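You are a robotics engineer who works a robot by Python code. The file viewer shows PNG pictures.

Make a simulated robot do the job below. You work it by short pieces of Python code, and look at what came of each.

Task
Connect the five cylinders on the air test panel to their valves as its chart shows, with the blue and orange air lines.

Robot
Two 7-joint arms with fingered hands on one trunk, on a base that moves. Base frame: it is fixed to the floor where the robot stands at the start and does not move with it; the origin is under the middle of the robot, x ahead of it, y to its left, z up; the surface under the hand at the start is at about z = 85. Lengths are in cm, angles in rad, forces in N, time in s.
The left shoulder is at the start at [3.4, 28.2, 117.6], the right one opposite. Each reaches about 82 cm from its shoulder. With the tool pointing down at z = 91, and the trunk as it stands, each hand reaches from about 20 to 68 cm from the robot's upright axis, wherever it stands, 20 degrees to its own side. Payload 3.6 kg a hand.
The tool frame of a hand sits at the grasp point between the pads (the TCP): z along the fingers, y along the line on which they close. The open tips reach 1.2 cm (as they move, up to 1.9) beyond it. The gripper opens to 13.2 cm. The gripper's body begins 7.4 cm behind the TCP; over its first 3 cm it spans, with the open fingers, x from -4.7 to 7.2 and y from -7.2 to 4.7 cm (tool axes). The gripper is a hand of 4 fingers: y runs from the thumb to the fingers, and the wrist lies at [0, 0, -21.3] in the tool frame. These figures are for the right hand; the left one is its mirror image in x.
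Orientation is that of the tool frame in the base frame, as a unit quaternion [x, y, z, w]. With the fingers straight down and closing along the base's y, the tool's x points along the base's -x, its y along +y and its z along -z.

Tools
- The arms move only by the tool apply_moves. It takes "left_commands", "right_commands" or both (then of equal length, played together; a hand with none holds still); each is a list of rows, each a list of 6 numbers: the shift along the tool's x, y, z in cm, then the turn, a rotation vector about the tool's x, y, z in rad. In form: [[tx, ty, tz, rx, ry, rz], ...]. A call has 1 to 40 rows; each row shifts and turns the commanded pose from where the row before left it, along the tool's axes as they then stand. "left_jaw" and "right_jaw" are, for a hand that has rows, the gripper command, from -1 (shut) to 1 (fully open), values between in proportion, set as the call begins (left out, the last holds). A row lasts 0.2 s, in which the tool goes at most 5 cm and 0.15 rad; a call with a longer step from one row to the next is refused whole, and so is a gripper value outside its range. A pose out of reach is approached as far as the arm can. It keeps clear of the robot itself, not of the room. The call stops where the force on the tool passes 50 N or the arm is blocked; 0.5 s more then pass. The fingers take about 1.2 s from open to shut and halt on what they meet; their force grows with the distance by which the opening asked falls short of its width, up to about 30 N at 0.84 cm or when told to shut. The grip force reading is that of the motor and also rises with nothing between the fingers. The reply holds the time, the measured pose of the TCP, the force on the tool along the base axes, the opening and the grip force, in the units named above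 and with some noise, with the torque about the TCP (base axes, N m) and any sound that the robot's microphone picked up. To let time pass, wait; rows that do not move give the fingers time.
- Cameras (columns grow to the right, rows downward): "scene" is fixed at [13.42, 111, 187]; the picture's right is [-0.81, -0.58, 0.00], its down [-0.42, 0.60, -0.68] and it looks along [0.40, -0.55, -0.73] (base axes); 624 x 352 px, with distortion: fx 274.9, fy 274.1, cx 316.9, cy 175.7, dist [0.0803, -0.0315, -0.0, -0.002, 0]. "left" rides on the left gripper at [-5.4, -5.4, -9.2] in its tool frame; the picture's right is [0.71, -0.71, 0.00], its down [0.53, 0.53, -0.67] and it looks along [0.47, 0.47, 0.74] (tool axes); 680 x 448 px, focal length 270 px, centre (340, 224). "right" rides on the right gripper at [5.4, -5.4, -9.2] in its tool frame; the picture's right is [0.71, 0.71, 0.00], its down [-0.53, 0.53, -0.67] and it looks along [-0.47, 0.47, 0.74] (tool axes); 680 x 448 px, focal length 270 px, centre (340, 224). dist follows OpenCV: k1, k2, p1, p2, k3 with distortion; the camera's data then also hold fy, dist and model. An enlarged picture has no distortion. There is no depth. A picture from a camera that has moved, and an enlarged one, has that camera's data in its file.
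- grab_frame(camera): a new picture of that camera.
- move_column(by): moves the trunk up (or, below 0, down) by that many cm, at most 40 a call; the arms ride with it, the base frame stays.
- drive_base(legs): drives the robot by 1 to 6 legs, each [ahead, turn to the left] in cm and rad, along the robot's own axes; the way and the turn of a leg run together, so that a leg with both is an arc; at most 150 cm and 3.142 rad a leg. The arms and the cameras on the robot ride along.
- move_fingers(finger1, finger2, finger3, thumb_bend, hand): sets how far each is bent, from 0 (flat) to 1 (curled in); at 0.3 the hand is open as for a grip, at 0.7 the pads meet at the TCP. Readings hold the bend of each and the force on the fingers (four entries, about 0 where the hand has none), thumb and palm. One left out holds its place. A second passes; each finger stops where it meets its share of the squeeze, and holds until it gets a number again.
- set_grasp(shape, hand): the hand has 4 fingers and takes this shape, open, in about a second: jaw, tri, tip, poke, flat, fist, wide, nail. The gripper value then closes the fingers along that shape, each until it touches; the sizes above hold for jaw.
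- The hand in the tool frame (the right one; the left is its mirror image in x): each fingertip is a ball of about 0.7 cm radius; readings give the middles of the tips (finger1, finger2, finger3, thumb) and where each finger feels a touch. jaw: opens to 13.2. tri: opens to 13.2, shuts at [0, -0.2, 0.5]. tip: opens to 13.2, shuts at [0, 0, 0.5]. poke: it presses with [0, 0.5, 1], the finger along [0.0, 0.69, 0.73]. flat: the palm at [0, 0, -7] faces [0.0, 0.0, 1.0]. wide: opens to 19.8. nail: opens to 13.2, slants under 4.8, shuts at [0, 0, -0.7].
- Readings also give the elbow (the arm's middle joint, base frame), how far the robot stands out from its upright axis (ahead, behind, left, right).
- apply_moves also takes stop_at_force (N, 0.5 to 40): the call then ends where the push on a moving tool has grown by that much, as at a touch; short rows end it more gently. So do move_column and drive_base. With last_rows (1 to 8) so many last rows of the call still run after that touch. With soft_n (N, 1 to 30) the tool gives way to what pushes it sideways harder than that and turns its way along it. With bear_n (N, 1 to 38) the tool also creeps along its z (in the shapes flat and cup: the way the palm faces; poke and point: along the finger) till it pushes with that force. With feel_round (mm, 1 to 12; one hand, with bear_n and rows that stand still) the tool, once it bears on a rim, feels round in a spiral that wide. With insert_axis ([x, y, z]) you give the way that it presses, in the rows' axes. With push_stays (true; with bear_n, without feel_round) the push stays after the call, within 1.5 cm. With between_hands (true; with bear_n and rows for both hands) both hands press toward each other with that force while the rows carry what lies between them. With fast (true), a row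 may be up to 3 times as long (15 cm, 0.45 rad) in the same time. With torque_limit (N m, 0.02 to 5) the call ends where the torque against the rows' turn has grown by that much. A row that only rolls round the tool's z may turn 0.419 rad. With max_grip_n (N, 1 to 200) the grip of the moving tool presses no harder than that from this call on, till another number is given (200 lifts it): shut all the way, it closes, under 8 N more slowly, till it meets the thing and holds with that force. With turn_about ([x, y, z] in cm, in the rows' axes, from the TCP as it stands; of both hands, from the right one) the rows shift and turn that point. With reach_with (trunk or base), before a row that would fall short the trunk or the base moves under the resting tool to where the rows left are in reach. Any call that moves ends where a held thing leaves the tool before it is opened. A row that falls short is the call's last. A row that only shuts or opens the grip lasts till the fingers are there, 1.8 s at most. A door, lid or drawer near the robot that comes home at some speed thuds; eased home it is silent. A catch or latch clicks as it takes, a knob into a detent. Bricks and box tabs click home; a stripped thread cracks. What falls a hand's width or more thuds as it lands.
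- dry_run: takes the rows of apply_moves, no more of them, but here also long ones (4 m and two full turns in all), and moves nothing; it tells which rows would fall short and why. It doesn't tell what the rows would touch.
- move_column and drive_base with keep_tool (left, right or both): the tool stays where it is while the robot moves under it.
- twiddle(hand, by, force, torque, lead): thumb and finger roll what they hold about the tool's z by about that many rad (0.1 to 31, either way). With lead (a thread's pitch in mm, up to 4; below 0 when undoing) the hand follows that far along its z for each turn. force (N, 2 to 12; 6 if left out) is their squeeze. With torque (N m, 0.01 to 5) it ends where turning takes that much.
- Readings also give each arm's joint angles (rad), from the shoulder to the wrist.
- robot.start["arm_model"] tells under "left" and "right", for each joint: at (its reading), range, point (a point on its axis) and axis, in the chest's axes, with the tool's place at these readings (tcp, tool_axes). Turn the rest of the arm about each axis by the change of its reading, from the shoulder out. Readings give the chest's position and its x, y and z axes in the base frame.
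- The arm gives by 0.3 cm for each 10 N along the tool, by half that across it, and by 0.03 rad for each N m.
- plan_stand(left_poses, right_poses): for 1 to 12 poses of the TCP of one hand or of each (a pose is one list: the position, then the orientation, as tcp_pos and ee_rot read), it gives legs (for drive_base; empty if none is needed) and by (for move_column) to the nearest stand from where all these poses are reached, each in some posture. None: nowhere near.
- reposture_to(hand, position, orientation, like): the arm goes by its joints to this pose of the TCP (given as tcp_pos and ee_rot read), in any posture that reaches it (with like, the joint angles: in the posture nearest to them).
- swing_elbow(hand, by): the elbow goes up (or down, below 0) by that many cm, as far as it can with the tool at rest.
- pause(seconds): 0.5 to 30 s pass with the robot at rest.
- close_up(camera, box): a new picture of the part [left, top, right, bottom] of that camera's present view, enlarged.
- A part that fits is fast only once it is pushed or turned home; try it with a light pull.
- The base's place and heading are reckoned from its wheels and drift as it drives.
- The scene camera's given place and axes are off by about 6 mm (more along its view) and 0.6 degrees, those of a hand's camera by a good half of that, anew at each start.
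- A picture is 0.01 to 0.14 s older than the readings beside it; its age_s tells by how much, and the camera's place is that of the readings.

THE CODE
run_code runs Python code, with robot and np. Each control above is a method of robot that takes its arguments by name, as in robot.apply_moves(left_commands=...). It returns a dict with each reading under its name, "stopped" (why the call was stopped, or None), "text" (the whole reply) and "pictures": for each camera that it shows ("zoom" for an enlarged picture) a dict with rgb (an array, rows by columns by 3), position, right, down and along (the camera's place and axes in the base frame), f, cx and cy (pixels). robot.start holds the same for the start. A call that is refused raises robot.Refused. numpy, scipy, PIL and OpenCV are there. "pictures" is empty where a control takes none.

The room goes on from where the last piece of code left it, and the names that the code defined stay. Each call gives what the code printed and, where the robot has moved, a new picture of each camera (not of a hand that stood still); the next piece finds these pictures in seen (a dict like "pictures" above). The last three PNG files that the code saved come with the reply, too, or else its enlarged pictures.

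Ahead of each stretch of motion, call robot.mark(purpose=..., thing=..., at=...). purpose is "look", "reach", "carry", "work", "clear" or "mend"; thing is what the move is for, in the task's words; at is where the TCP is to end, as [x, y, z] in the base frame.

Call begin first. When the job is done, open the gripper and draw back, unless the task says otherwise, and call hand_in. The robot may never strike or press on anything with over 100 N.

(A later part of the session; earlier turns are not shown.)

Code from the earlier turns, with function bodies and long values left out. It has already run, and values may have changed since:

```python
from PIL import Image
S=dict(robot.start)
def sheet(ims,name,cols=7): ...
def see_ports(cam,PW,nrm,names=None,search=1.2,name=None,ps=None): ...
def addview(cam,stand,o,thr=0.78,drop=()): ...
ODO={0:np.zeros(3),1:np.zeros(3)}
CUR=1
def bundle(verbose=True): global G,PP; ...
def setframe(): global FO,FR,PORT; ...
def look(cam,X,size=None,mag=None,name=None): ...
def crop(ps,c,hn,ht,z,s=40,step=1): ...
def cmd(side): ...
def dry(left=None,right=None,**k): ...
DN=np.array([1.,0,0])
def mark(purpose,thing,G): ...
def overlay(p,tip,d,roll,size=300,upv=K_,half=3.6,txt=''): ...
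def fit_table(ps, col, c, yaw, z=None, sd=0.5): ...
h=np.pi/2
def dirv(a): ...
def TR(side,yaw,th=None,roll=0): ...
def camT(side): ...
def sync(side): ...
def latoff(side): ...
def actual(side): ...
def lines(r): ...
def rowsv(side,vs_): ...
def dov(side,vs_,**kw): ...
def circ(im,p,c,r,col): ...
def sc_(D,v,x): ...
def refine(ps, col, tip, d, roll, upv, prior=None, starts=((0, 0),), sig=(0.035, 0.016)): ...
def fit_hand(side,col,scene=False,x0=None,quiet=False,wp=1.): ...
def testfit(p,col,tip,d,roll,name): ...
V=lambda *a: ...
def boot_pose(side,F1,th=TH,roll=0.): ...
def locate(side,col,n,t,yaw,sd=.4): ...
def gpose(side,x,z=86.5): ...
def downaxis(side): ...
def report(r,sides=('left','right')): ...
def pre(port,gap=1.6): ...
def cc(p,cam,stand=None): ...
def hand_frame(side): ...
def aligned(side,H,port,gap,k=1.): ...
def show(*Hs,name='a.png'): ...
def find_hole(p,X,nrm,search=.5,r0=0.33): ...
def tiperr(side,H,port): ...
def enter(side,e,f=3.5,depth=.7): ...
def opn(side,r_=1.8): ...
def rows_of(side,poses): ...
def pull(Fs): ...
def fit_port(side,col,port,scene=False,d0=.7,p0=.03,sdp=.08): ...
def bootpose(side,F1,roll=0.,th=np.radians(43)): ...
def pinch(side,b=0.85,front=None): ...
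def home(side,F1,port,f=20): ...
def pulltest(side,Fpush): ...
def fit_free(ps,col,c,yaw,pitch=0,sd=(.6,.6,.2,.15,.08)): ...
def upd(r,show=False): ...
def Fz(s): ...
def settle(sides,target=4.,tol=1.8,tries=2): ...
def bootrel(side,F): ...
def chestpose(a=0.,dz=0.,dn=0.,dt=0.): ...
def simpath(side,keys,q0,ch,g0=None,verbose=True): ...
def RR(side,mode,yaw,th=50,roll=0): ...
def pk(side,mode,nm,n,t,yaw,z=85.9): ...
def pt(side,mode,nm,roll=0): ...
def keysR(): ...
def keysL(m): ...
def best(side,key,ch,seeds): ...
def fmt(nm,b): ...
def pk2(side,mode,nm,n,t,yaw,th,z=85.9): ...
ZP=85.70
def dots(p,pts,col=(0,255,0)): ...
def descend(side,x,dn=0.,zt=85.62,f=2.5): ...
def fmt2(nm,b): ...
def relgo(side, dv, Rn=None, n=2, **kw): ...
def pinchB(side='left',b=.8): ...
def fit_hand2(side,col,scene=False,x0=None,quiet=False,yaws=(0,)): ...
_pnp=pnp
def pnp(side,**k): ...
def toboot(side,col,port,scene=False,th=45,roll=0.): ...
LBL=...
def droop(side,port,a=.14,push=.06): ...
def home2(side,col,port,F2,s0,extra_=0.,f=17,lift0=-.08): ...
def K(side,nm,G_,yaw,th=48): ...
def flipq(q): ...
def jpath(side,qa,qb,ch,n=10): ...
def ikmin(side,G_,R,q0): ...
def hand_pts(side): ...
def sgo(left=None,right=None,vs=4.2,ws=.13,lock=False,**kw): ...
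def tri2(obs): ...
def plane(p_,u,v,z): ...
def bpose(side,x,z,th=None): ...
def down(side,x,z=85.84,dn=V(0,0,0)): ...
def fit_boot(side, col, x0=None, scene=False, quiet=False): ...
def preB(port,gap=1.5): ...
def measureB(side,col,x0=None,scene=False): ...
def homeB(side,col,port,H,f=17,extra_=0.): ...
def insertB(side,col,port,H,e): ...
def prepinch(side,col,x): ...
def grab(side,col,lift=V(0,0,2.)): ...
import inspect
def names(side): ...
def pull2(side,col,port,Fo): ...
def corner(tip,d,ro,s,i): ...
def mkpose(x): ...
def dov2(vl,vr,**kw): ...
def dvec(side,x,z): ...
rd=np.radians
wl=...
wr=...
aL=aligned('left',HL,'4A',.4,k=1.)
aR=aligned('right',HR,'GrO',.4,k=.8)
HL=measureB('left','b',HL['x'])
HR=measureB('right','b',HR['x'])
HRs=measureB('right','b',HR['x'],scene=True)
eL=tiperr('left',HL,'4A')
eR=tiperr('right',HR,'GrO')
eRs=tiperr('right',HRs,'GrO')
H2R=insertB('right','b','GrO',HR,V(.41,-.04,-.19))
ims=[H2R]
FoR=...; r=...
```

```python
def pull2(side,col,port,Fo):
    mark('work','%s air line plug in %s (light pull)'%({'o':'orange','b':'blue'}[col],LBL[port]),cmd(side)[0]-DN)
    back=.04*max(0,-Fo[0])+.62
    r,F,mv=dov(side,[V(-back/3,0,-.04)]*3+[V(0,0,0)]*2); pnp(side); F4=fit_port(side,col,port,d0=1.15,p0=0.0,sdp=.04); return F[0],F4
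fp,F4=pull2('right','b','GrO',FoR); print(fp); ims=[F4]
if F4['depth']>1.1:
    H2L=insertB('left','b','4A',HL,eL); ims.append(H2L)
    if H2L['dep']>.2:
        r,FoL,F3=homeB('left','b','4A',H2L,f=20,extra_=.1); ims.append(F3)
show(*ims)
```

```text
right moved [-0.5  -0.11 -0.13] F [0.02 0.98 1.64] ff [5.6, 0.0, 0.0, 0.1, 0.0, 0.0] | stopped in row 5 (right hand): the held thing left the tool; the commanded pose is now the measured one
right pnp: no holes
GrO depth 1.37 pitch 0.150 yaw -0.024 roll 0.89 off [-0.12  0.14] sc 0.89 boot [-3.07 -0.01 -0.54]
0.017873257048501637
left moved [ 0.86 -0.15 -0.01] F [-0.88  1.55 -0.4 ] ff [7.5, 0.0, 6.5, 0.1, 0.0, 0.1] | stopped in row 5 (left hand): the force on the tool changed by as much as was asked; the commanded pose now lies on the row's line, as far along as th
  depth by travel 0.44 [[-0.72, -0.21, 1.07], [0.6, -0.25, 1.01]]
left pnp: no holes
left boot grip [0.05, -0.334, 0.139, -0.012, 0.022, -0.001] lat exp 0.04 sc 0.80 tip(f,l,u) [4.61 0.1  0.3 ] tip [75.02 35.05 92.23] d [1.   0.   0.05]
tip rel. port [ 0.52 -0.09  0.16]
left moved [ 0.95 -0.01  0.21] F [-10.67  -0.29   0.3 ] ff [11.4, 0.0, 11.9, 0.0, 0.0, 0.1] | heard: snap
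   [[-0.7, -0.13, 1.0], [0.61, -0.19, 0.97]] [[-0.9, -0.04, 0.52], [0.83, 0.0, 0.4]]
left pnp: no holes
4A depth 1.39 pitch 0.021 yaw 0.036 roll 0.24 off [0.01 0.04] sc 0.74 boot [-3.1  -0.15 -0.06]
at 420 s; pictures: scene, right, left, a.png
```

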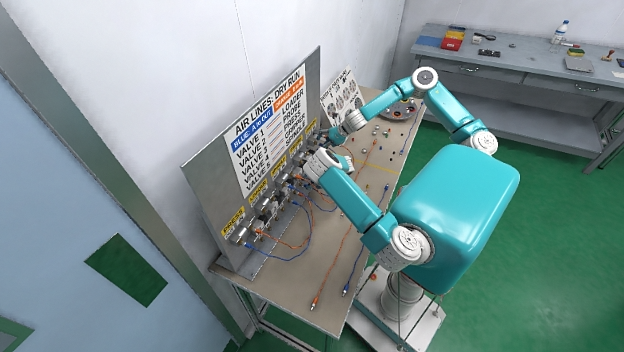

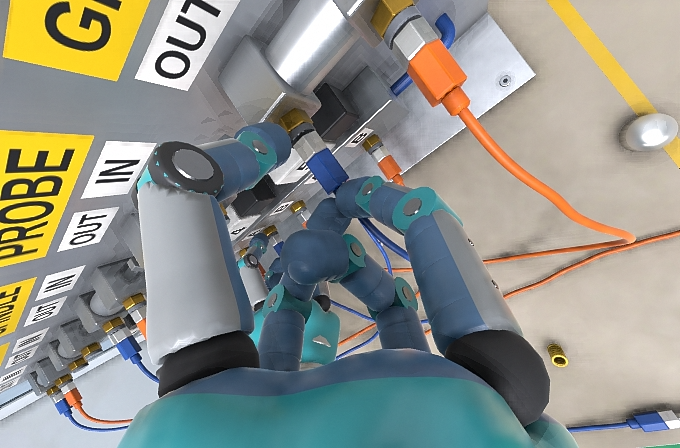

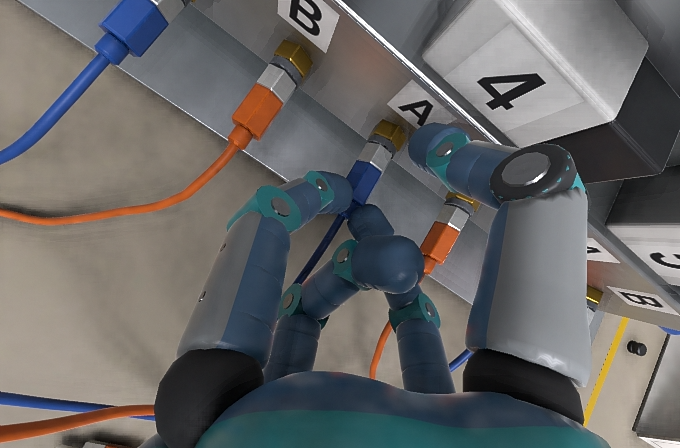

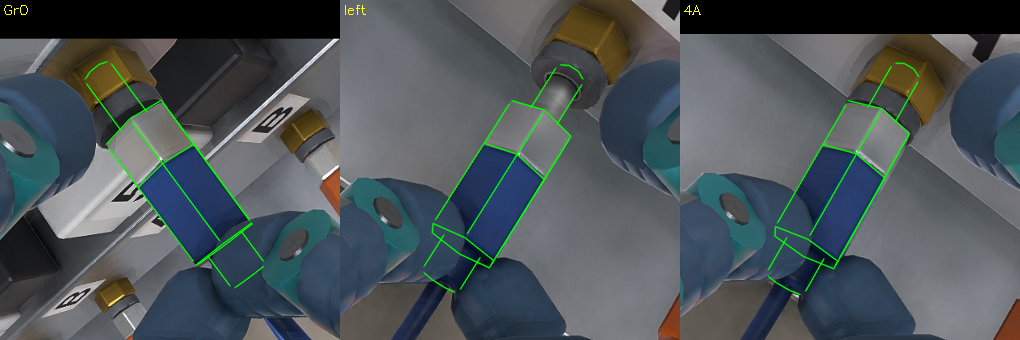

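```python
mark('clear','blue air line of valve 4, right plug',cmd('right')[0]); opn('right',1.45)
fp,F4=pull2('left','b','4A',FoL); print(fp); ims=[F4]
if F4['depth']>1.1:
    mark('clear','blue air line of valve 4, left plug',cmd('left')[0]); opn('left',1.45); report(S)
    ims.append(fit_port('right','b','GrO',d0=1.25,p0=0.03,sdp=.04)); ims.append(fit_port('left','b','4A',d0=1.25,p0=0.03,sdp=.04))
show(*ims)
z2=look('scene',V(55,40,86),mag=1.6)
Image.fromarray(crop([z2],(55,30),22,52,85.3,s=12,step=4)).save('c.png')
```

```text
left moved [-0.45  0.21 -0.09] F [0.61 0.06 1.25] ff [5.6, 0.0, 6.0, 0.0, 0.1, 0.1] | 
left pnp: no holes
4A depth 1.32 pitch 0.100 yaw -0.002 roll 0.26 off [0.13 0.07] sc 0.76 boot [-3.16  0.14 -0.38]
0.6058796335406175
left [71.05 35.01 92.42] F [ 0.03 -0.15  0.47] [0.0, 0.0, 0.0, 0.1, 0.0, 0.1] [[-1.59, -0.02, 0.51], [-0.02, -1.59, -3.92], [1.5, -0.02, 0.51], [0.02, -4.01, 0.6]] None
right [ 71.19  18.98 105.01] F [ 0.3  -0.16  0.09] [0.0, 0.0, 0.0, 0.1, 0.1, 0.0] [[1.47, -0.02, 0.51], [-0.03, -1.69, -3.84], [-1.51, 0.02, 0.54], [-0.01, -3.95, 0.46]] None
GrO depth 1.41 pitch 0.074 yaw -0.019 roll -0.14 off [-0.    0.12] sc 1.00 boot [-3.08  0.09 -0.21]
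4A depth 1.49 pitch 0.105 yaw 0.011 roll 0.24 off [-0.04  0.12] sc 0.88 boot [-2.98 -0.09 -0.35]
at 424 s; pictures: scene, left, a.png, c.png
```

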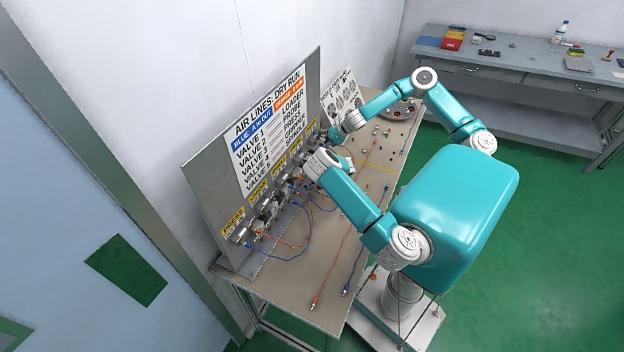

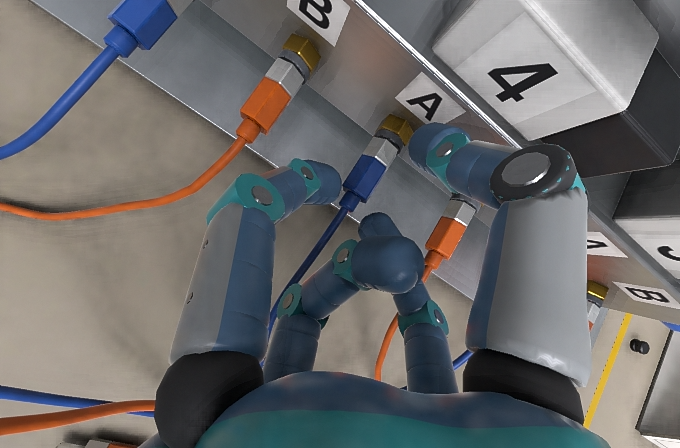

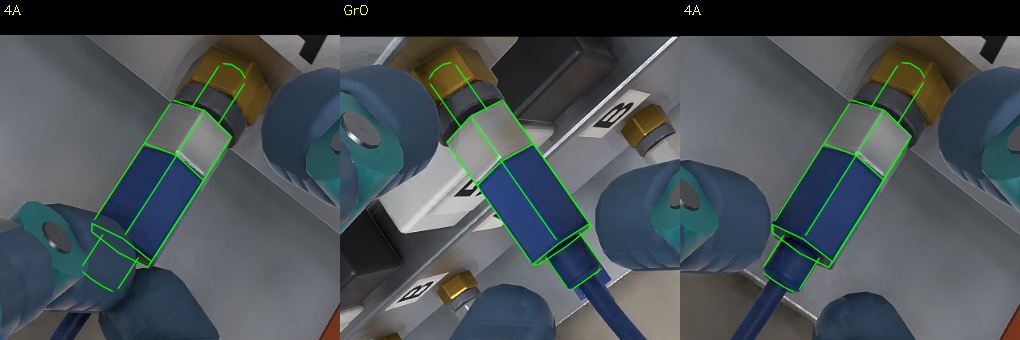

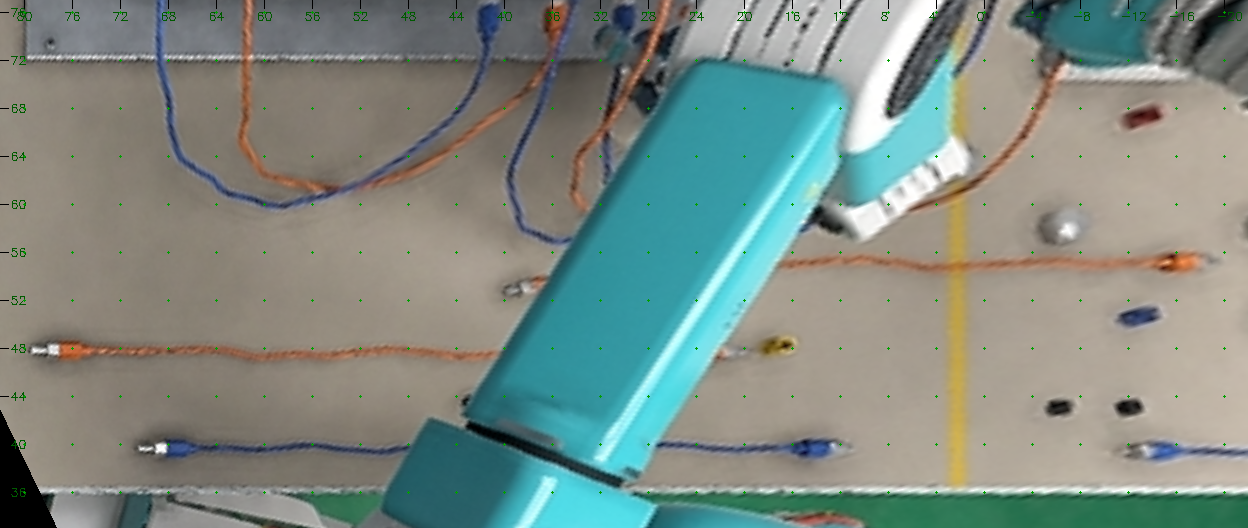

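```python
ims=[]
for nm,(n_,t_,yw) in dict(R6=(55.1,-16.6,-h)).items():
    zs=look('scene',V(n_,t_,ZP),mag=6); x,sc,pose=fit_table([zs],'o',(n_,t_),yw,sd=.4); print(nm,x,sc); globals()['x'+nm]=x; ims.append(overlay(zs,*pose,size=340,txt=nm))
xL6=np.array([53.2,37.7,1.75])
pl_=look('left',V(53.2,37.7,ZP),9); x,sc,pose=fit_table([pl_],'o',xL6[:2],xL6[2],sd=.4); print(x,sc); ims.append(overlay(pl_,*pose,size=340,txt='left'))
sheet(ims,'a.png',4)
zs=look('scene',V(55,-12,86),mag=6); Image.fromarray(crop([zs],(55,-12),10,14,86.0,s=36,step=2)).save('b.png')
t_,Rt=camT('left'); print(t_,Rt)
for nm,(u,v) in dict(pip=(290,300),dip=(345,258),tip=(390,265),base=(292,370),far=(420,315),thj=(525,170),near=(265,195)).items():
    d=Rt@np.array([(u-340)/270,(v-224)/270,1]); 
    print(nm,[np.round(t_+d*(x0-t_[0])/d[0],1) for x0 in (0,-1)],np.round(t_+d*(-1-t_[1])/d[1],1))
```

```text
R6 [ 55.08 -16.59  -1.58] 0.9249441278117656
[53.81 38.03  1.7 ] 0.4915365943011134
[-5.4 -5.4 -9.2] [[ 0.71  0.53  0.47]
 [-0.71  0.53  0.47]
 [ 0.   -0.67  0.75]]
pip [array([ 0. ,  2.9, -3. ]), array([-1. ,  1.4, -4.2])] [-2.5 -1.  -5.9]
dip [array([ 0. , -0.3, -2.7]), array([-1. , -1.2, -3.9])] [-0.8 -1.  -3.7]
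tip [array([ 0. , -2.1, -4.1]), array([-1. , -2.7, -5. ])] [ 1.7 -1.  -2.5]
base [array([ 0. ,  2.2, -5.9]), array([-1. ,  0.8, -6.5])] [-2.3 -1.  -7.3]
far [array([ 0. , -2.6, -5.9]), array([-1. , -3.1, -6.5])] [ 3.2 -1.  -4. ]
thj [array([ 0. , -6.2, -3.6]), array([-1. , -6. , -4.7])] [-37.   -1.  -41.8]
near [array([ 0. ,  9.7, 11. ]), array([-1. ,  6.9,  7.3])] [-3.8 -1.  -3.3]
at 424 s; pictures: a.png, b.png
```

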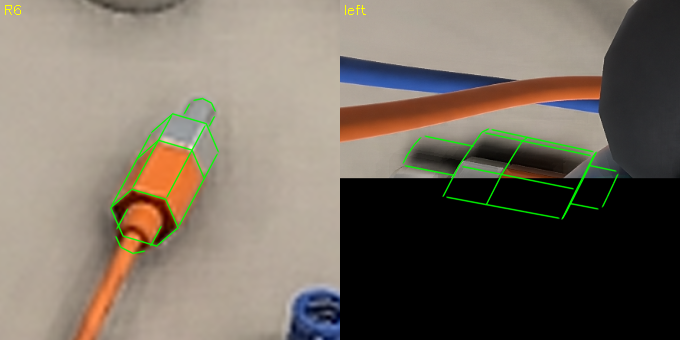

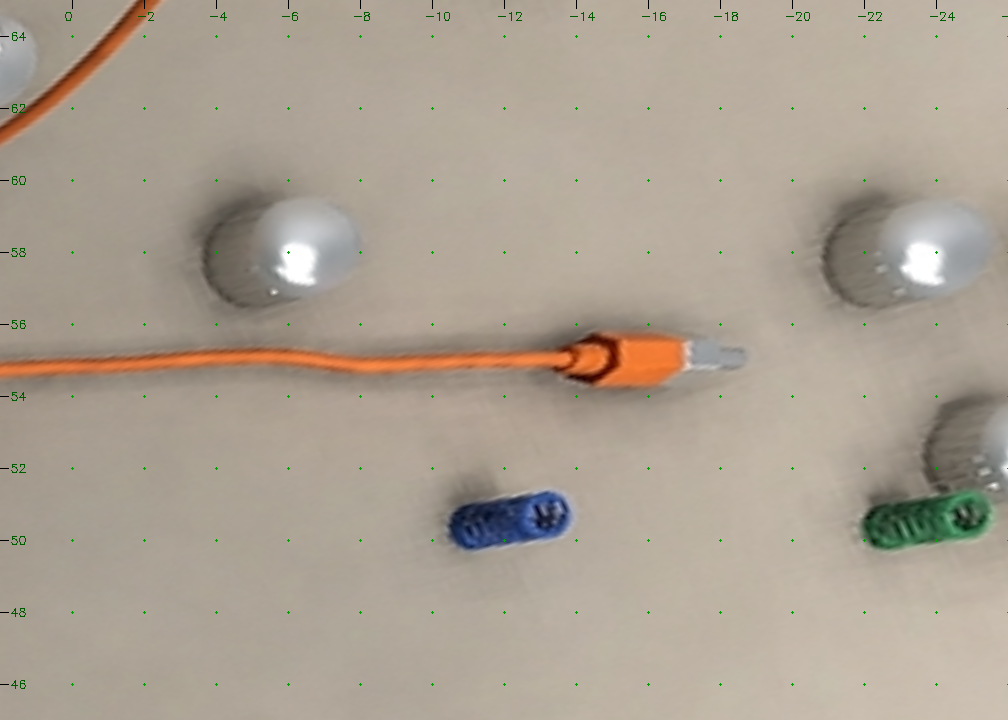

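```python
sync('left'); sync('right')
zs=look('scene',V(53.2,38.5,ZP),mag=6); x,sc,pose=fit_table([zs],'o',(53.2,37.7),1.75,sd=.3); print(x,sc); Image.fromarray(overlay(zs,*pose,size=340)).save('a.png')
gl,Rl=cmd('left'); gr,Rr=cmd('right')
GL,RL=bpose('left',xL6,87.1,rd(46)); GR,RR_=bpose('right',xR6,86.9)
wl=[(gl+V(-2.2,-.6,3.2),Rl),(V(61,32.5,100),TR('left',.3,rd(42),.15)),(V(54.5,33,99),TR('left',1.1,rd(45))),(V(53.6,34.5,92),TR('left',1.68,rd(46))),(GL,RL)]
wr=[(gr+V(-2.2,0,3.2),Rr),(V(61,13,111),TR('right',-.4,rd(42))),(V(55,-3,105),TR('right',-1.1,rd(46))),(V(55,-13.5,93),TR('right',-1.55)),(GR,RR_)]
ch=chestpose()
kl=[('w%d'%i,)+w for i,w in enumerate(wl)]+[('up',V(53,36,101),TR('left',1.4)),('m',V(54,50,104),TR('left',.7)),('m2',V(62,52.5,97),TR('left',.1,None,-.2)),('2B',preB('2B'),TR('left',0,rd(42),-.22))]
kr=[('w%d'%i,)+w for i,w in enumerate(wr)]+[('up',V(54,-10,103),TR('right',-1.3)),('m',V(54,13,109),TR('right',-.6)),('m2',V(59,25,109),TR('right',-.1)),('PrI',preB('PrI'),TR('right',0,rd(40)))]
simpath('left',kl,S['left_joint angles'],ch); simpath('right',kr,S['right_joint angles'],ch)
dry(wl,wr,vs=4.2,ws=.13,lock=True);
```

```text
[53.01 38.06  1.73] 0.7060411823154811
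  w0    err 0.0 worst 0.0 mg 0.42 j6 [1.74, 0.41, -1.74, 1.71, 1.05, -1.58, -1.23] elb [ 59.  56. 124.]
  w1    err 0.0 worst 0.0 mg 0.34 j6 [1.96, 0.28, -1.73, 1.7, 1.42, -1.66, -0.84] elb [ 55.  51. 129.]
  w2    err 0.0 worst 0.0 mg 0.12 j6 [1.94, 0.06, -1.73, 1.38, 1.81, -1.89, -0.18] elb [ 52.  45. 126.]
  w3    err 0.1 worst 0.1 mg 0.02 j6 [1.65, 0.0, -1.68, 1.05, 1.87, -1.99, 0.15] elb [ 53.  46. 117.]
  w4    err 0.0 worst 0.0 mg 0.02 j6 [1.5, -0.02, -1.65, 0.97, 1.74, -1.99, 0.17] elb [ 53.  47. 113.]
  up    err 0.0 worst 0.0 mg 0.03 j6 [1.93, 0.12, -1.72, 1.36, 2.0, -1.98, 0.04] elb [ 53.  47. 127.]
  m     err 0.0 worst 0.0 mg 0.17 j4 [2.16, 0.55, -1.84, 2.34, 1.67, -1.68, -0.11] elb [ 54.  58. 137.]
  m2    err 6.0 worst 6.0 mg 0.02 j4 [1.3, 1.09, -1.54, 2.49, 0.48, -1.75, -0.85] elb [ 57.  80. 118.]
  2B    err 0.0 worst 0.0 mg 0.20 j4 [1.03, 1.13, -1.29, 2.32, 0.47, -1.38, -1.22] elb [ 55.  83. 113.]
  w0    err 0.0 worst 0.0 mg 0.77 j4 [1.7, 0.75, -1.35, 1.74, 1.2, -1.22, -1.99] elb [ 39.  -5. 126.]
  w1    err 0.0 worst 0.0 mg 0.43 j4 [1.84, 0.92, -1.45, 2.08, 1.16, -1.48, -1.42] elb [ 35.  -7. 131.]
  w2    err 0.0 worst 0.0 mg 0.28 j6 [1.74, 1.08, -1.65, 2.12, 1.09, -1.72, -0.94] elb [ 32. -11. 129.]
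  w3    err 0.0 worst 0.0 mg 0.28 j6 [1.4, 0.99, -1.64, 1.71, 0.94, -1.73, -0.79] elb [ 33. -12. 119.]
  w4    err 0.0 worst 0.0 mg 0.31 j6 [1.24, 0.91, -1.58, 1.58, 0.83, -1.7, -0.79] elb [ 33. -12. 114.]
  up    err 0.0 worst 0.0 mg 0.25 j6 [1.62, 1.16, -1.63, 2.02, 1.02, -1.76, -0.93] elb [ 30. -14. 126.]
  m     err 0.0 worst 0.0 mg 0.18 j4 [2.0, 0.86, -1.64, 2.34, 1.16, -1.63, -0.92] elb [ 36.  -4. 135.]
  m2    err 0.0 worst 0.0 mg 0.32 j4 [1.9, 0.69, -1.5, 2.19, 0.99, -1.42, -1.3] elb [ 39.  -1. 132.]
  PrI   err 0.0 worst 0.0 mg 0.78 j6 [1.73, 0.54, -1.44, 1.72, 1.05, -1.23, -1.73] elb [ 42.   1. 125.]
20 rows; every row is in reach
left fingertips at the last pose, as now bent (base frame): [[46.0, 43.0, 86.9], [48.0, 41.7, 91.2], [48.8, 44.0, 86.9], [46.4, 46.2, 89.7]]
right fingertips at the last pose, as now bent (base frame): [[54.7, -5.6, 86.8], [55.8, -3.3, 91.0], [57.6, -5.2, 86.8], [56.5, -8.1, 89.8]]
at 424 s; pictures: scene, a.png
```

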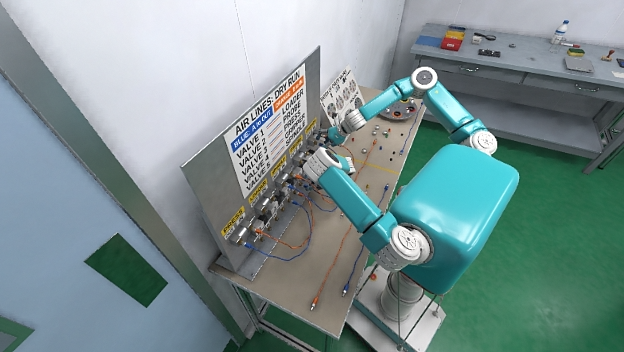

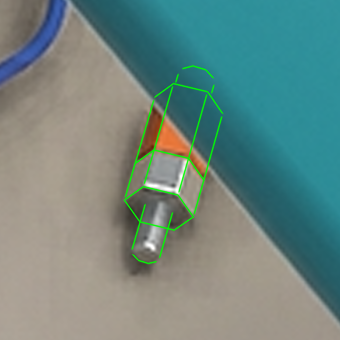

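```python
xL6=np.array([53.05,38.0,1.73]); GL,RL=bpose('left',xL6,86.95,rd(46)); wl[-1]=(GL,RL); wl[-2]=(V(53.5,34.9,92),TR('left',1.68,rd(46)))
mark('reach','orange air line for valve 2, both plugs',GL-V(0,0,1.0))
r=sgo(wl,wr,vs=4.0,ws=.13,lock=True)
if r:
    report(r)
    xL,sc,i1=locate('left','o',*xL6,sd=.3); xR,sc,i2=locate('right','o',*xR6,sd=.3); sheet([i1,i2],'a.png')
    z=look('scene',V(60,18,90),mag=3.6); Image.fromarray(z['rgb']).resize((1248,704)).save('c.png')
```

```text
>> left joints allow a turn about the tool's z of: [3.142, -0.175] | right joints allow a turn about the tool's z of: [5.061, -2.443]
left G [53.43 35.71 86.79] err [ 0.01  0.01 -0.16] rot [0.002, -0.0, -0.001] F [0.33 0.15 0.3 ] q [1.632, -0.038, -1.883, 1.005, 1.984, -1.826, 0.138] ff [0.1, 0.0, 0.0, 0.0, 0.1, 0.0] bend [0.65, 1.0, 0.65, 0.5]
right G [ 54.88 -14.26  86.9 ] err [-0.22 -0.   -0.  ] rot [-0.001, 0.001, -0.003] F [-0.17  0.23  0.9 ] q [1.611, 0.805, -2.164, 1.583, 1.155, -1.379, -0.569] ff [0.1, 0.0, 0.0, 0.0, 0.0, 0.0] bend [0.65, 1.0, 0.65, 0.5]
left [53.42 35.76 86.91] F [0.33 0.15 0.3 ] [0.1, 0.0, 0.0, 0.0, 0.1, 0.0] [[-1.59, -0.02, 0.51], [-0.02, -1.59, -3.92], [1.5, -0.02, 0.51], [0.02, -4.01, 0.6]] None
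right [ 54.99 -14.1   86.79] F [-0.17  0.23  0.9 ] [0.1, 0.0, 0.0, 0.0, 0.0, 0.0] [[1.47, -0.02, 0.51], [-0.03, -1.69, -3.84], [-1.51, 0.02, 0.54], [-0.01, -3.95, 0.46]] None
left plug [53.19 38.22  1.72] sc 0.95
right plug [ 55.35 -16.36  -1.57] sc 1.12
at 429 s; pictures: scene, right, left, a.png, c.png
```

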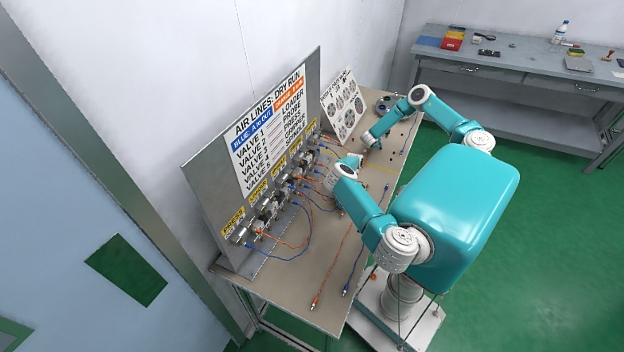

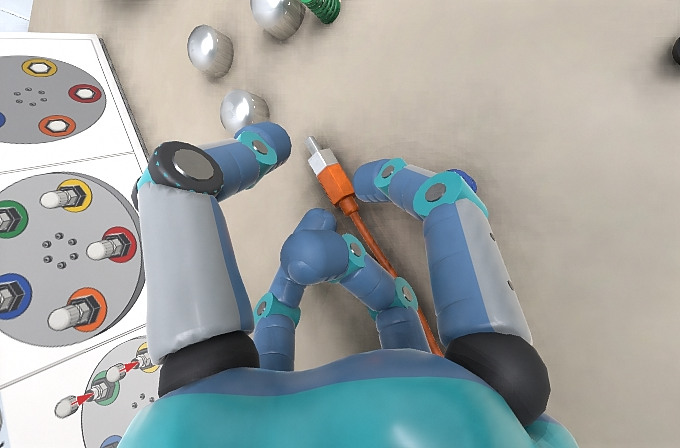

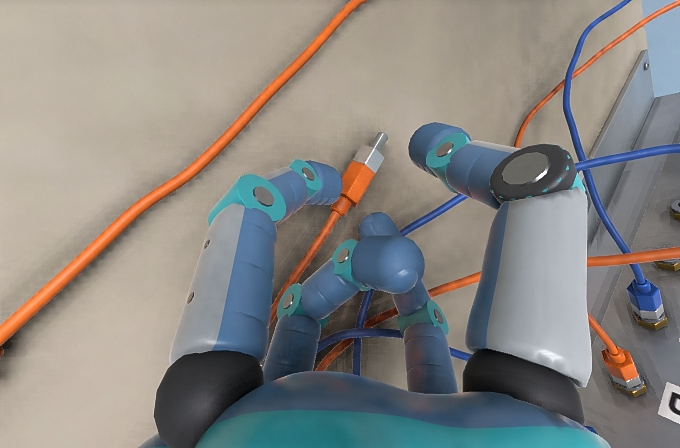

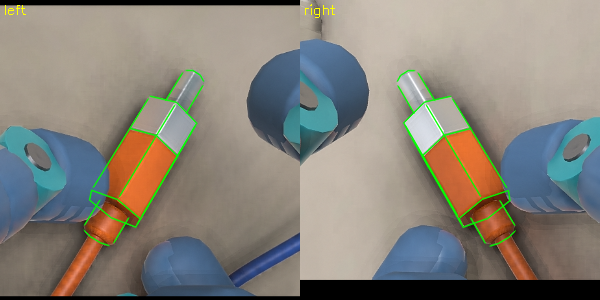

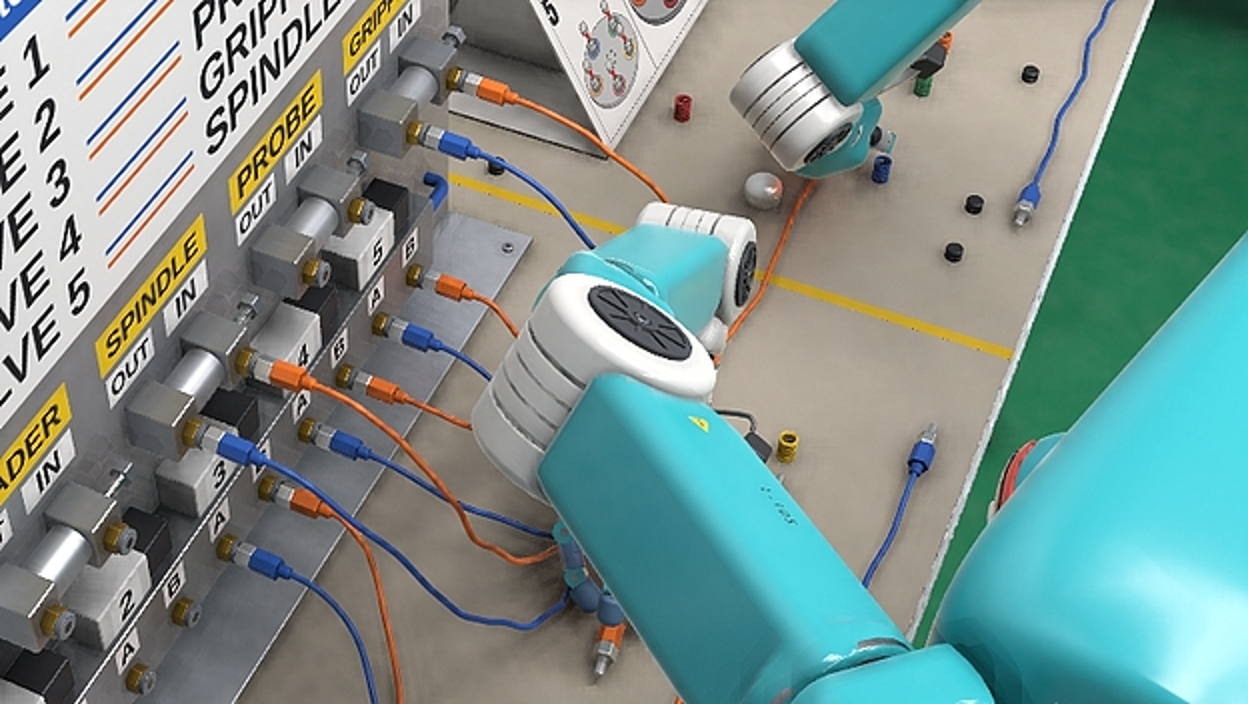

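```python
def dvec(side,x,z,fw=.15):
    g=actual(side)[0]; e=bpose(side,x,z)[0]-g+fw*dirv(x[2]); e[2]=z-.5*(g[2]+cmd(side)[0][2])
    return [V(e[0],e[1],e[2]*.45),V(0,0,e[2]*.35),V(0,0,e[2]*.2),V(0,0,0),V(0,0,0)]
r=dov2(dvec('left',xL,85.93,.08),dvec('right',xR,85.87,.2))
xL,i1=prepinch('left','o',xL); xR,i2=prepinch('right','o',xR); sheet([i1,i2],'a.png')
```

```text
left moved [ 0.02  0.22 -1.07] F [-0.03 -0.04  1.26] ff [1.5, 0.0, 0.0, 0.0, 0.0, 0.1]
right moved [ 0.29 -0.31 -0.91] F [ 0.01  0.26 -0.36] ff [0.1, 0.0, 0.1, 0.0, 0.1, 0.1]

left plug [53.08 38.14  1.72] sc 0.90 boot-G: fwd -0.14 left 0.03 z 85.84 [1.5, 0.0, 0.0, 0.0, 0.0, 0.1]
right plug [ 55.3  -16.5   -1.57] sc 1.14 boot-G: fwd -0.24 left 0.01 z 85.88 [0.1, 0.0, 0.1, 0.0, 0.1, 0.1]
at 430 s; pictures: scene, right, left, a.png
```

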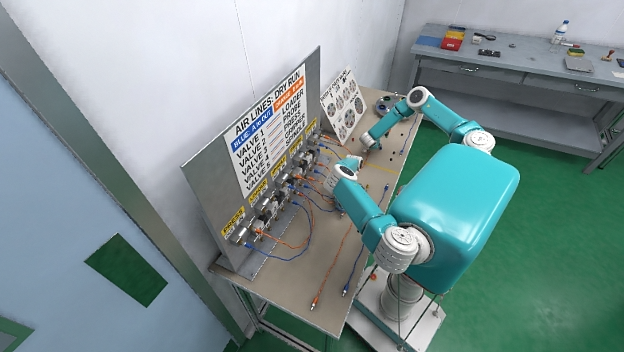

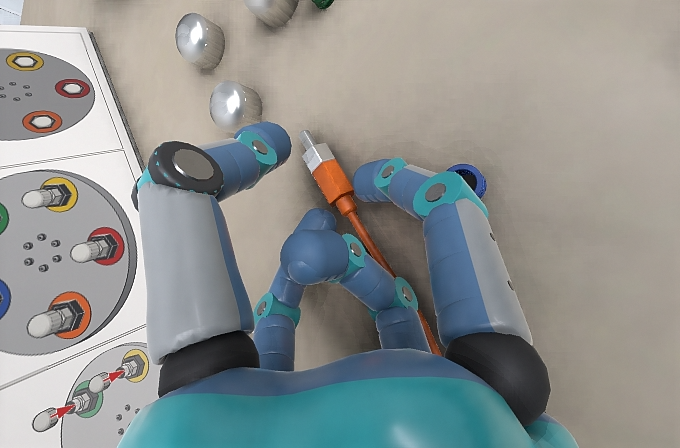

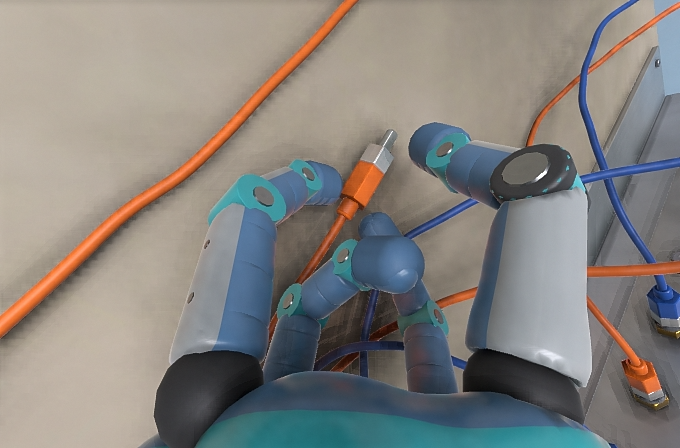

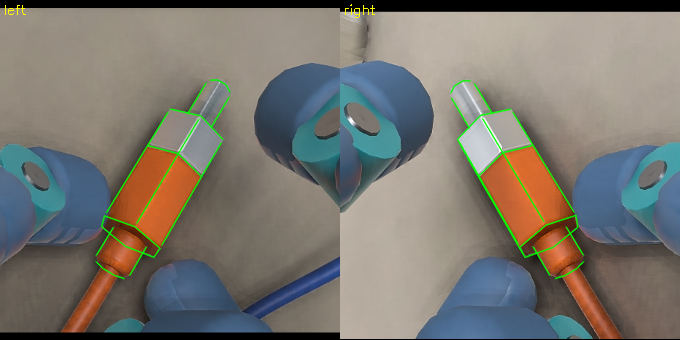

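```python
mark('carry','orange air line for valve 2, right plug',cmd('right')[0]+V(0,.5,2))
HR=grab('right','o',V(0,.5,2.)); print(HR['ok'])
mark('carry','orange air line for valve 2, left plug',cmd('left')[0]+V(0,-.5,2))
r,F,mv=dov('left',[V(0,0,.07),V(0,0,0)])
if max(r['left_finger forces'][0],r['left_finger forces'][2])<.5:
    HL=grab('left','o',V(0,-.5,2.)); print(HL['ok']); show(HL,HR)
```

```text
right pinch tips [[0.84, 0.0, 0.57], [-0.92, 0.04, 0.57]] ff [7.9, 0.0, 7.8, 0.0, 0.1, 0.0] touch [[0.49, -0.07, 1.02], [-0.55, -0.08, 1.03]] F [-0.37  0.87  3.7 ] 
right boot grip [-0.04, -0.596, 0.046, 0.031, -0.024, -0.031] lat exp 0.04 sc 0.83 tip(f,l,u) [ 4.55 -0.14 -0.38] tip [ 55.28 -18.95  85.54] d [-0.03 -1.    0.05]
CHECK GRIP
False
left moved [ 0.08  0.04 -0.01] F [-0.38  0.16  0.2 ] ff [0.0, 0.1, 0.0, 0.0, 0.1, 0.1] | 
left pinch tips [[-0.94, 0.07, 0.62], [0.69, 0.01, 0.55]] ff [5.7, 0.0, 5.3, 0.0, 0.0, 0.0] touch [[-0.67, -0.16, 0.93], [0.56, -0.22, 1.16]] F [ 0.53 -1.8   2.7 ] 
left boot grip [0.234, -0.52, 0.076, 0.118, -0.032, 0.172] lat exp 0.09 sc 0.73 tip(f,l,u) [ 4.82  0.02 -0.17] tip [52.75 40.68 85.68] d [-0.13  0.99  0.04]
CHECK GRIP
False
at 433 s; pictures: scene, a.png
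```

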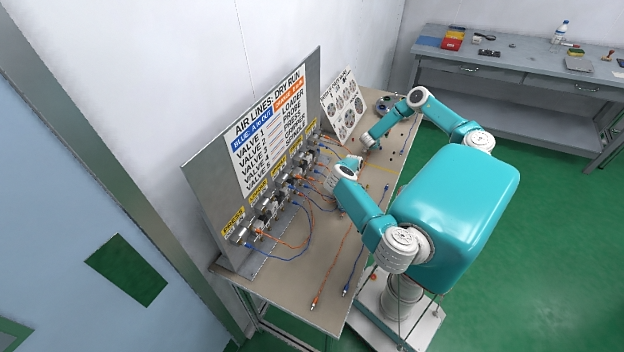

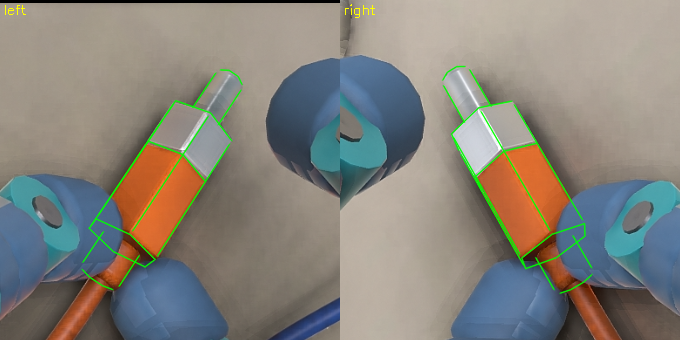

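```python
def lift(side,col,H,lv):
    r,F,mv=dov(side,[V(0,0,.2),V(0,0,.4),(lv-V(0,0,.6))/2,(lv-V(0,0,.6))/2])
    if r['stopped']: H['ok']=False; return H
    P=pinch(side,.78); sync(side); H2=fit_boot(side,col,x0=[.05,-.3,.05,0,0]); H2['ok']=P['f']>4.5; return H2
mark('carry','orange air line for valve 2, right plug',cmd('right')[0]+V(0,.5,2))
HR=lift('right','o',HR,V(0,.5,2.)); print(HR['ok'])
mark('carry','orange air line for valve 2, left plug',cmd('left')[0]+V(0,-.2,2))
HL=lift('left','o',HL,V(0,-.2,2.)); print(HL['ok']); show(HL,HR)
```

```text
right moved [0.01 0.28 1.86] F [ 0.81 -0.02  0.4 ] ff [6.3, 0.0, 6.6, 0.0, 0.0, 0.0] | 
right pinch tips [[0.87, -0.02, 0.53], [-0.82, -0.02, 0.53]] ff [5.7, 0.0, 5.9, 0.1, 0.0, 0.0] touch [[0.57, -0.1, 1.01], [-0.6, -0.06, 0.94]] F [0.16 0.38 0.1 ] 
right boot grip [0.012, -0.425, 0.088, -0.037, 0.003, 0.029] lat exp -0.01 sc 0.74 tip(f,l,u) [ 4.59  0.04 -0.02] tip [ 55.33 -18.47  87.78] d [-0.01 -1.    0.09]
True
left moved [ 0.1  -0.28  2.06] F [1.19 0.53 0.2 ] ff [5.1, 0.0, 4.6, 0.1, 0.1, 0.0] | 
left pinch tips [[-0.89, -0.04, 0.6], [0.82, -0.06, 0.48]] ff [7.2, 0.1, 6.4, 0.0, 0.0, 0.0] touch [[-0.72, -0.1, 0.87], [0.6, -0.29, 1.07]] F [-0.37 -0.45  0.7 ] 
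left boot grip [0.095, -0.285, 0.078, -0.027, 0.003, 0.008] lat exp 0.05 sc 0.70 tip(f,l,u) [4.68 0.02 0.07] tip [52.78 40.32 87.92] d [-0.16  0.99  0.04]
True
at 437 s; pictures: scene, right, left, a.png
```

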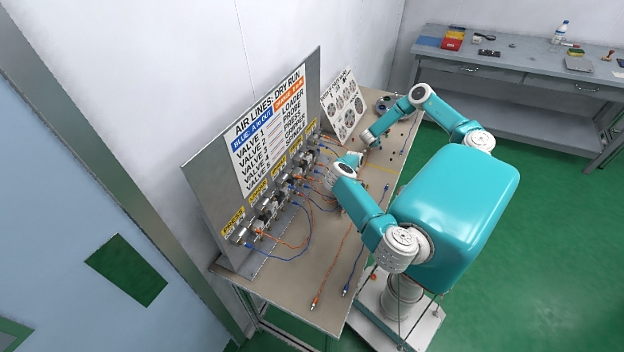

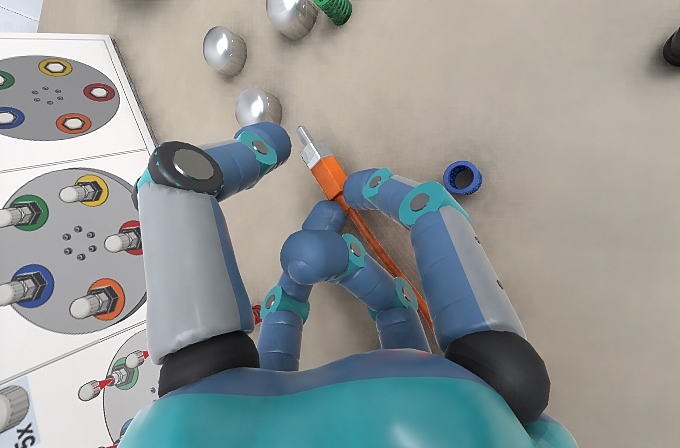

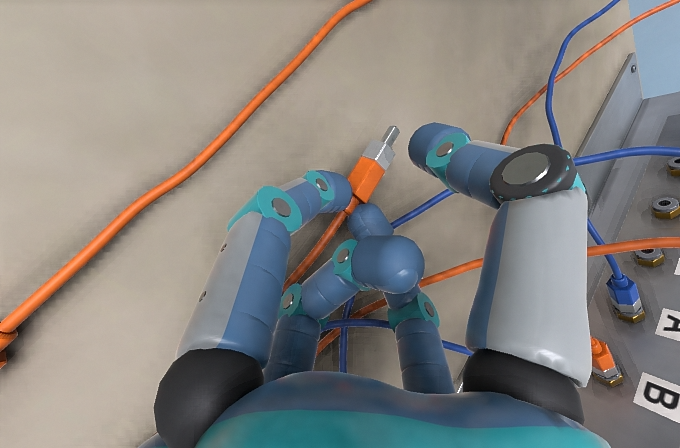

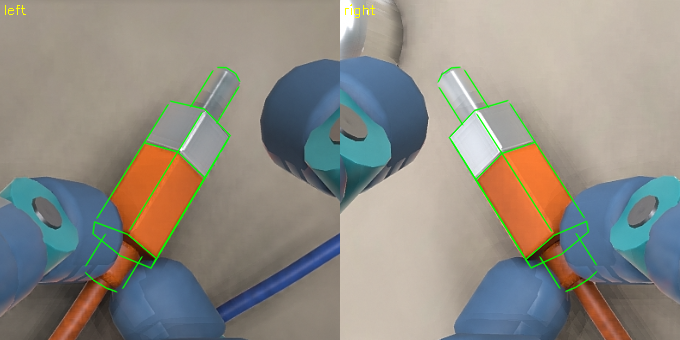

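```python
qL=np.array(S['left_joint angles']); qR=np.array(S['right_joint angles'])
sdL=[np.array([1.9,.3,-2.0,1.7,1.2,-1.3,-1.0]),np.array([1.7,.64,-2.2,2.1,1.6,-1.46,.3])]; sdR=[np.array([1.9,.75,-1.8,1.85,1.1,-.87,-1.65]),np.array([1.74,.2,-2.0,1.6,1.58,-1.64,-.1])]
KL=[('2B',preB('2B'),TR('left',0,rd(42),-.2)),('2Bm',V(60,52,101),TR('left',.2,rd(44),-.1)),('L9',V(39.6,66.2,85.9),TR('left',h)),('L9u',V(41,64,100),TR('left',1.3)),('2A',preB('2A'),TR('left',0,rd(42))),('L8',V(47.8,75,85.9),TR('left',h)),('1B',preB('1B'),TR('left',0,rd(42))),('1Bm',V(60,63,101),TR('left',.2,rd(44))),('1A',preB('1A'),TR('left',0,rd(42))),('1Am',V(60,67,101),TR('left',.2,rd(44)))]
KR=[('PrI',preB('PrI'),TR('right',0,rd(40))),('R9',V(39.6,16.1,85.9),TR('right',-h)),('R9u',V(42,18,102),TR('right',-1.3)),('PrO',preB('PrO')+V(2.7,0,0),TR('right',0,rd(38))),('R8',V(47.6,24.9,85.9),TR('right',-h)),('LoI',preB('LoI')+V(2.7,0,0),TR('right',0,rd(38))),('LoO',preB('LoO')+V(2.7,0,0),TR('right',0,rd(38)))]
for a in (.3,.45,.6):
    ch=chestpose(a); print('a',a)
    print('  ',' | '.join('%s e%.1f m%.2f j%d'%((k[0],)+best('left',k,ch,sdL)[1:4]) for k in KL))
    print('  ',' | '.join('%s e%.1f m%.2f j%d'%((k[0],)+best('right',k,ch,sdR)[1:4]) for k in KR))
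print(S['trunk travel left (down, up)'],S['stands out'],S['robot x, y, heading'])
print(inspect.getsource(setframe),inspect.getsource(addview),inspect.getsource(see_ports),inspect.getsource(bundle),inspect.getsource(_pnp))
```

```text
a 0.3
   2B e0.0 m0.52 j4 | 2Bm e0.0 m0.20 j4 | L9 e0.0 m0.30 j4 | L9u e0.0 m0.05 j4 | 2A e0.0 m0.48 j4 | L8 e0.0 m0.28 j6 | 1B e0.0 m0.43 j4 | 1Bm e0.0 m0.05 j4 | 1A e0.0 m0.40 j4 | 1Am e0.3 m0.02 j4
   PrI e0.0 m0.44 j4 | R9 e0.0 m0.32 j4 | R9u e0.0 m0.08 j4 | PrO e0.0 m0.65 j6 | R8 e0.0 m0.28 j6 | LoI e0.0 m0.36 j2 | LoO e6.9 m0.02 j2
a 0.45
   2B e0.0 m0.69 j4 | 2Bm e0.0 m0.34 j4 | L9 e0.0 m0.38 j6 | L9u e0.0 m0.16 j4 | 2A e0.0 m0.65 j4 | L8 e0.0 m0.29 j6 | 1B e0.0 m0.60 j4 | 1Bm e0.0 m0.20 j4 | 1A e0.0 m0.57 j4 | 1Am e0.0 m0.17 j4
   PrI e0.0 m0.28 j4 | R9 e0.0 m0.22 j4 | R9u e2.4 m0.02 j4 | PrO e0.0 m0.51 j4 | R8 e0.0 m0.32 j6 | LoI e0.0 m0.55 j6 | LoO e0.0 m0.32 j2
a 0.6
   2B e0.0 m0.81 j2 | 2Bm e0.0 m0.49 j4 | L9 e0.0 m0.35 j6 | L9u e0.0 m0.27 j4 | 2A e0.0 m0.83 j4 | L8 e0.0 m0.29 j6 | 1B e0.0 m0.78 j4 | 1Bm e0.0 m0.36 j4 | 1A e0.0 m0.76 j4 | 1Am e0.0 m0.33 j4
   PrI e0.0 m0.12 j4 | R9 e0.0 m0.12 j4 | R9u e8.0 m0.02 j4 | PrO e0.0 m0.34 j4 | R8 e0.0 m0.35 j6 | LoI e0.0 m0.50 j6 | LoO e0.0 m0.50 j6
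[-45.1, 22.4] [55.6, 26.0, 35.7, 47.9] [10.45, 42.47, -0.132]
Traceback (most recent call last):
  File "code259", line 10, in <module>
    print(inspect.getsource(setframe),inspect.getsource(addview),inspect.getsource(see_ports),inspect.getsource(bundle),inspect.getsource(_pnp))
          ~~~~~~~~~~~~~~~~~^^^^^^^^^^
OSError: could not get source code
at 437 s; pictures: none, as the robot has not moved
```

```python
z=look('scene',V(25,55,15),mag=2.6); Image.fromarray(z['rgb']).resize((1248,704)).save('a.png')
Image.fromarray(crop([z],(20,50),50,55,12,s=8,step=10)).save('b.png')
print(ODO,CUR)
```

```text
{0: array([ 0.53,  0.44, -0.02]), 1: array([0., 0., 0.]), 2: array([0.13, 0.02, 0.  ])} 2
at 437 s; pictures: a.png, b.png
```

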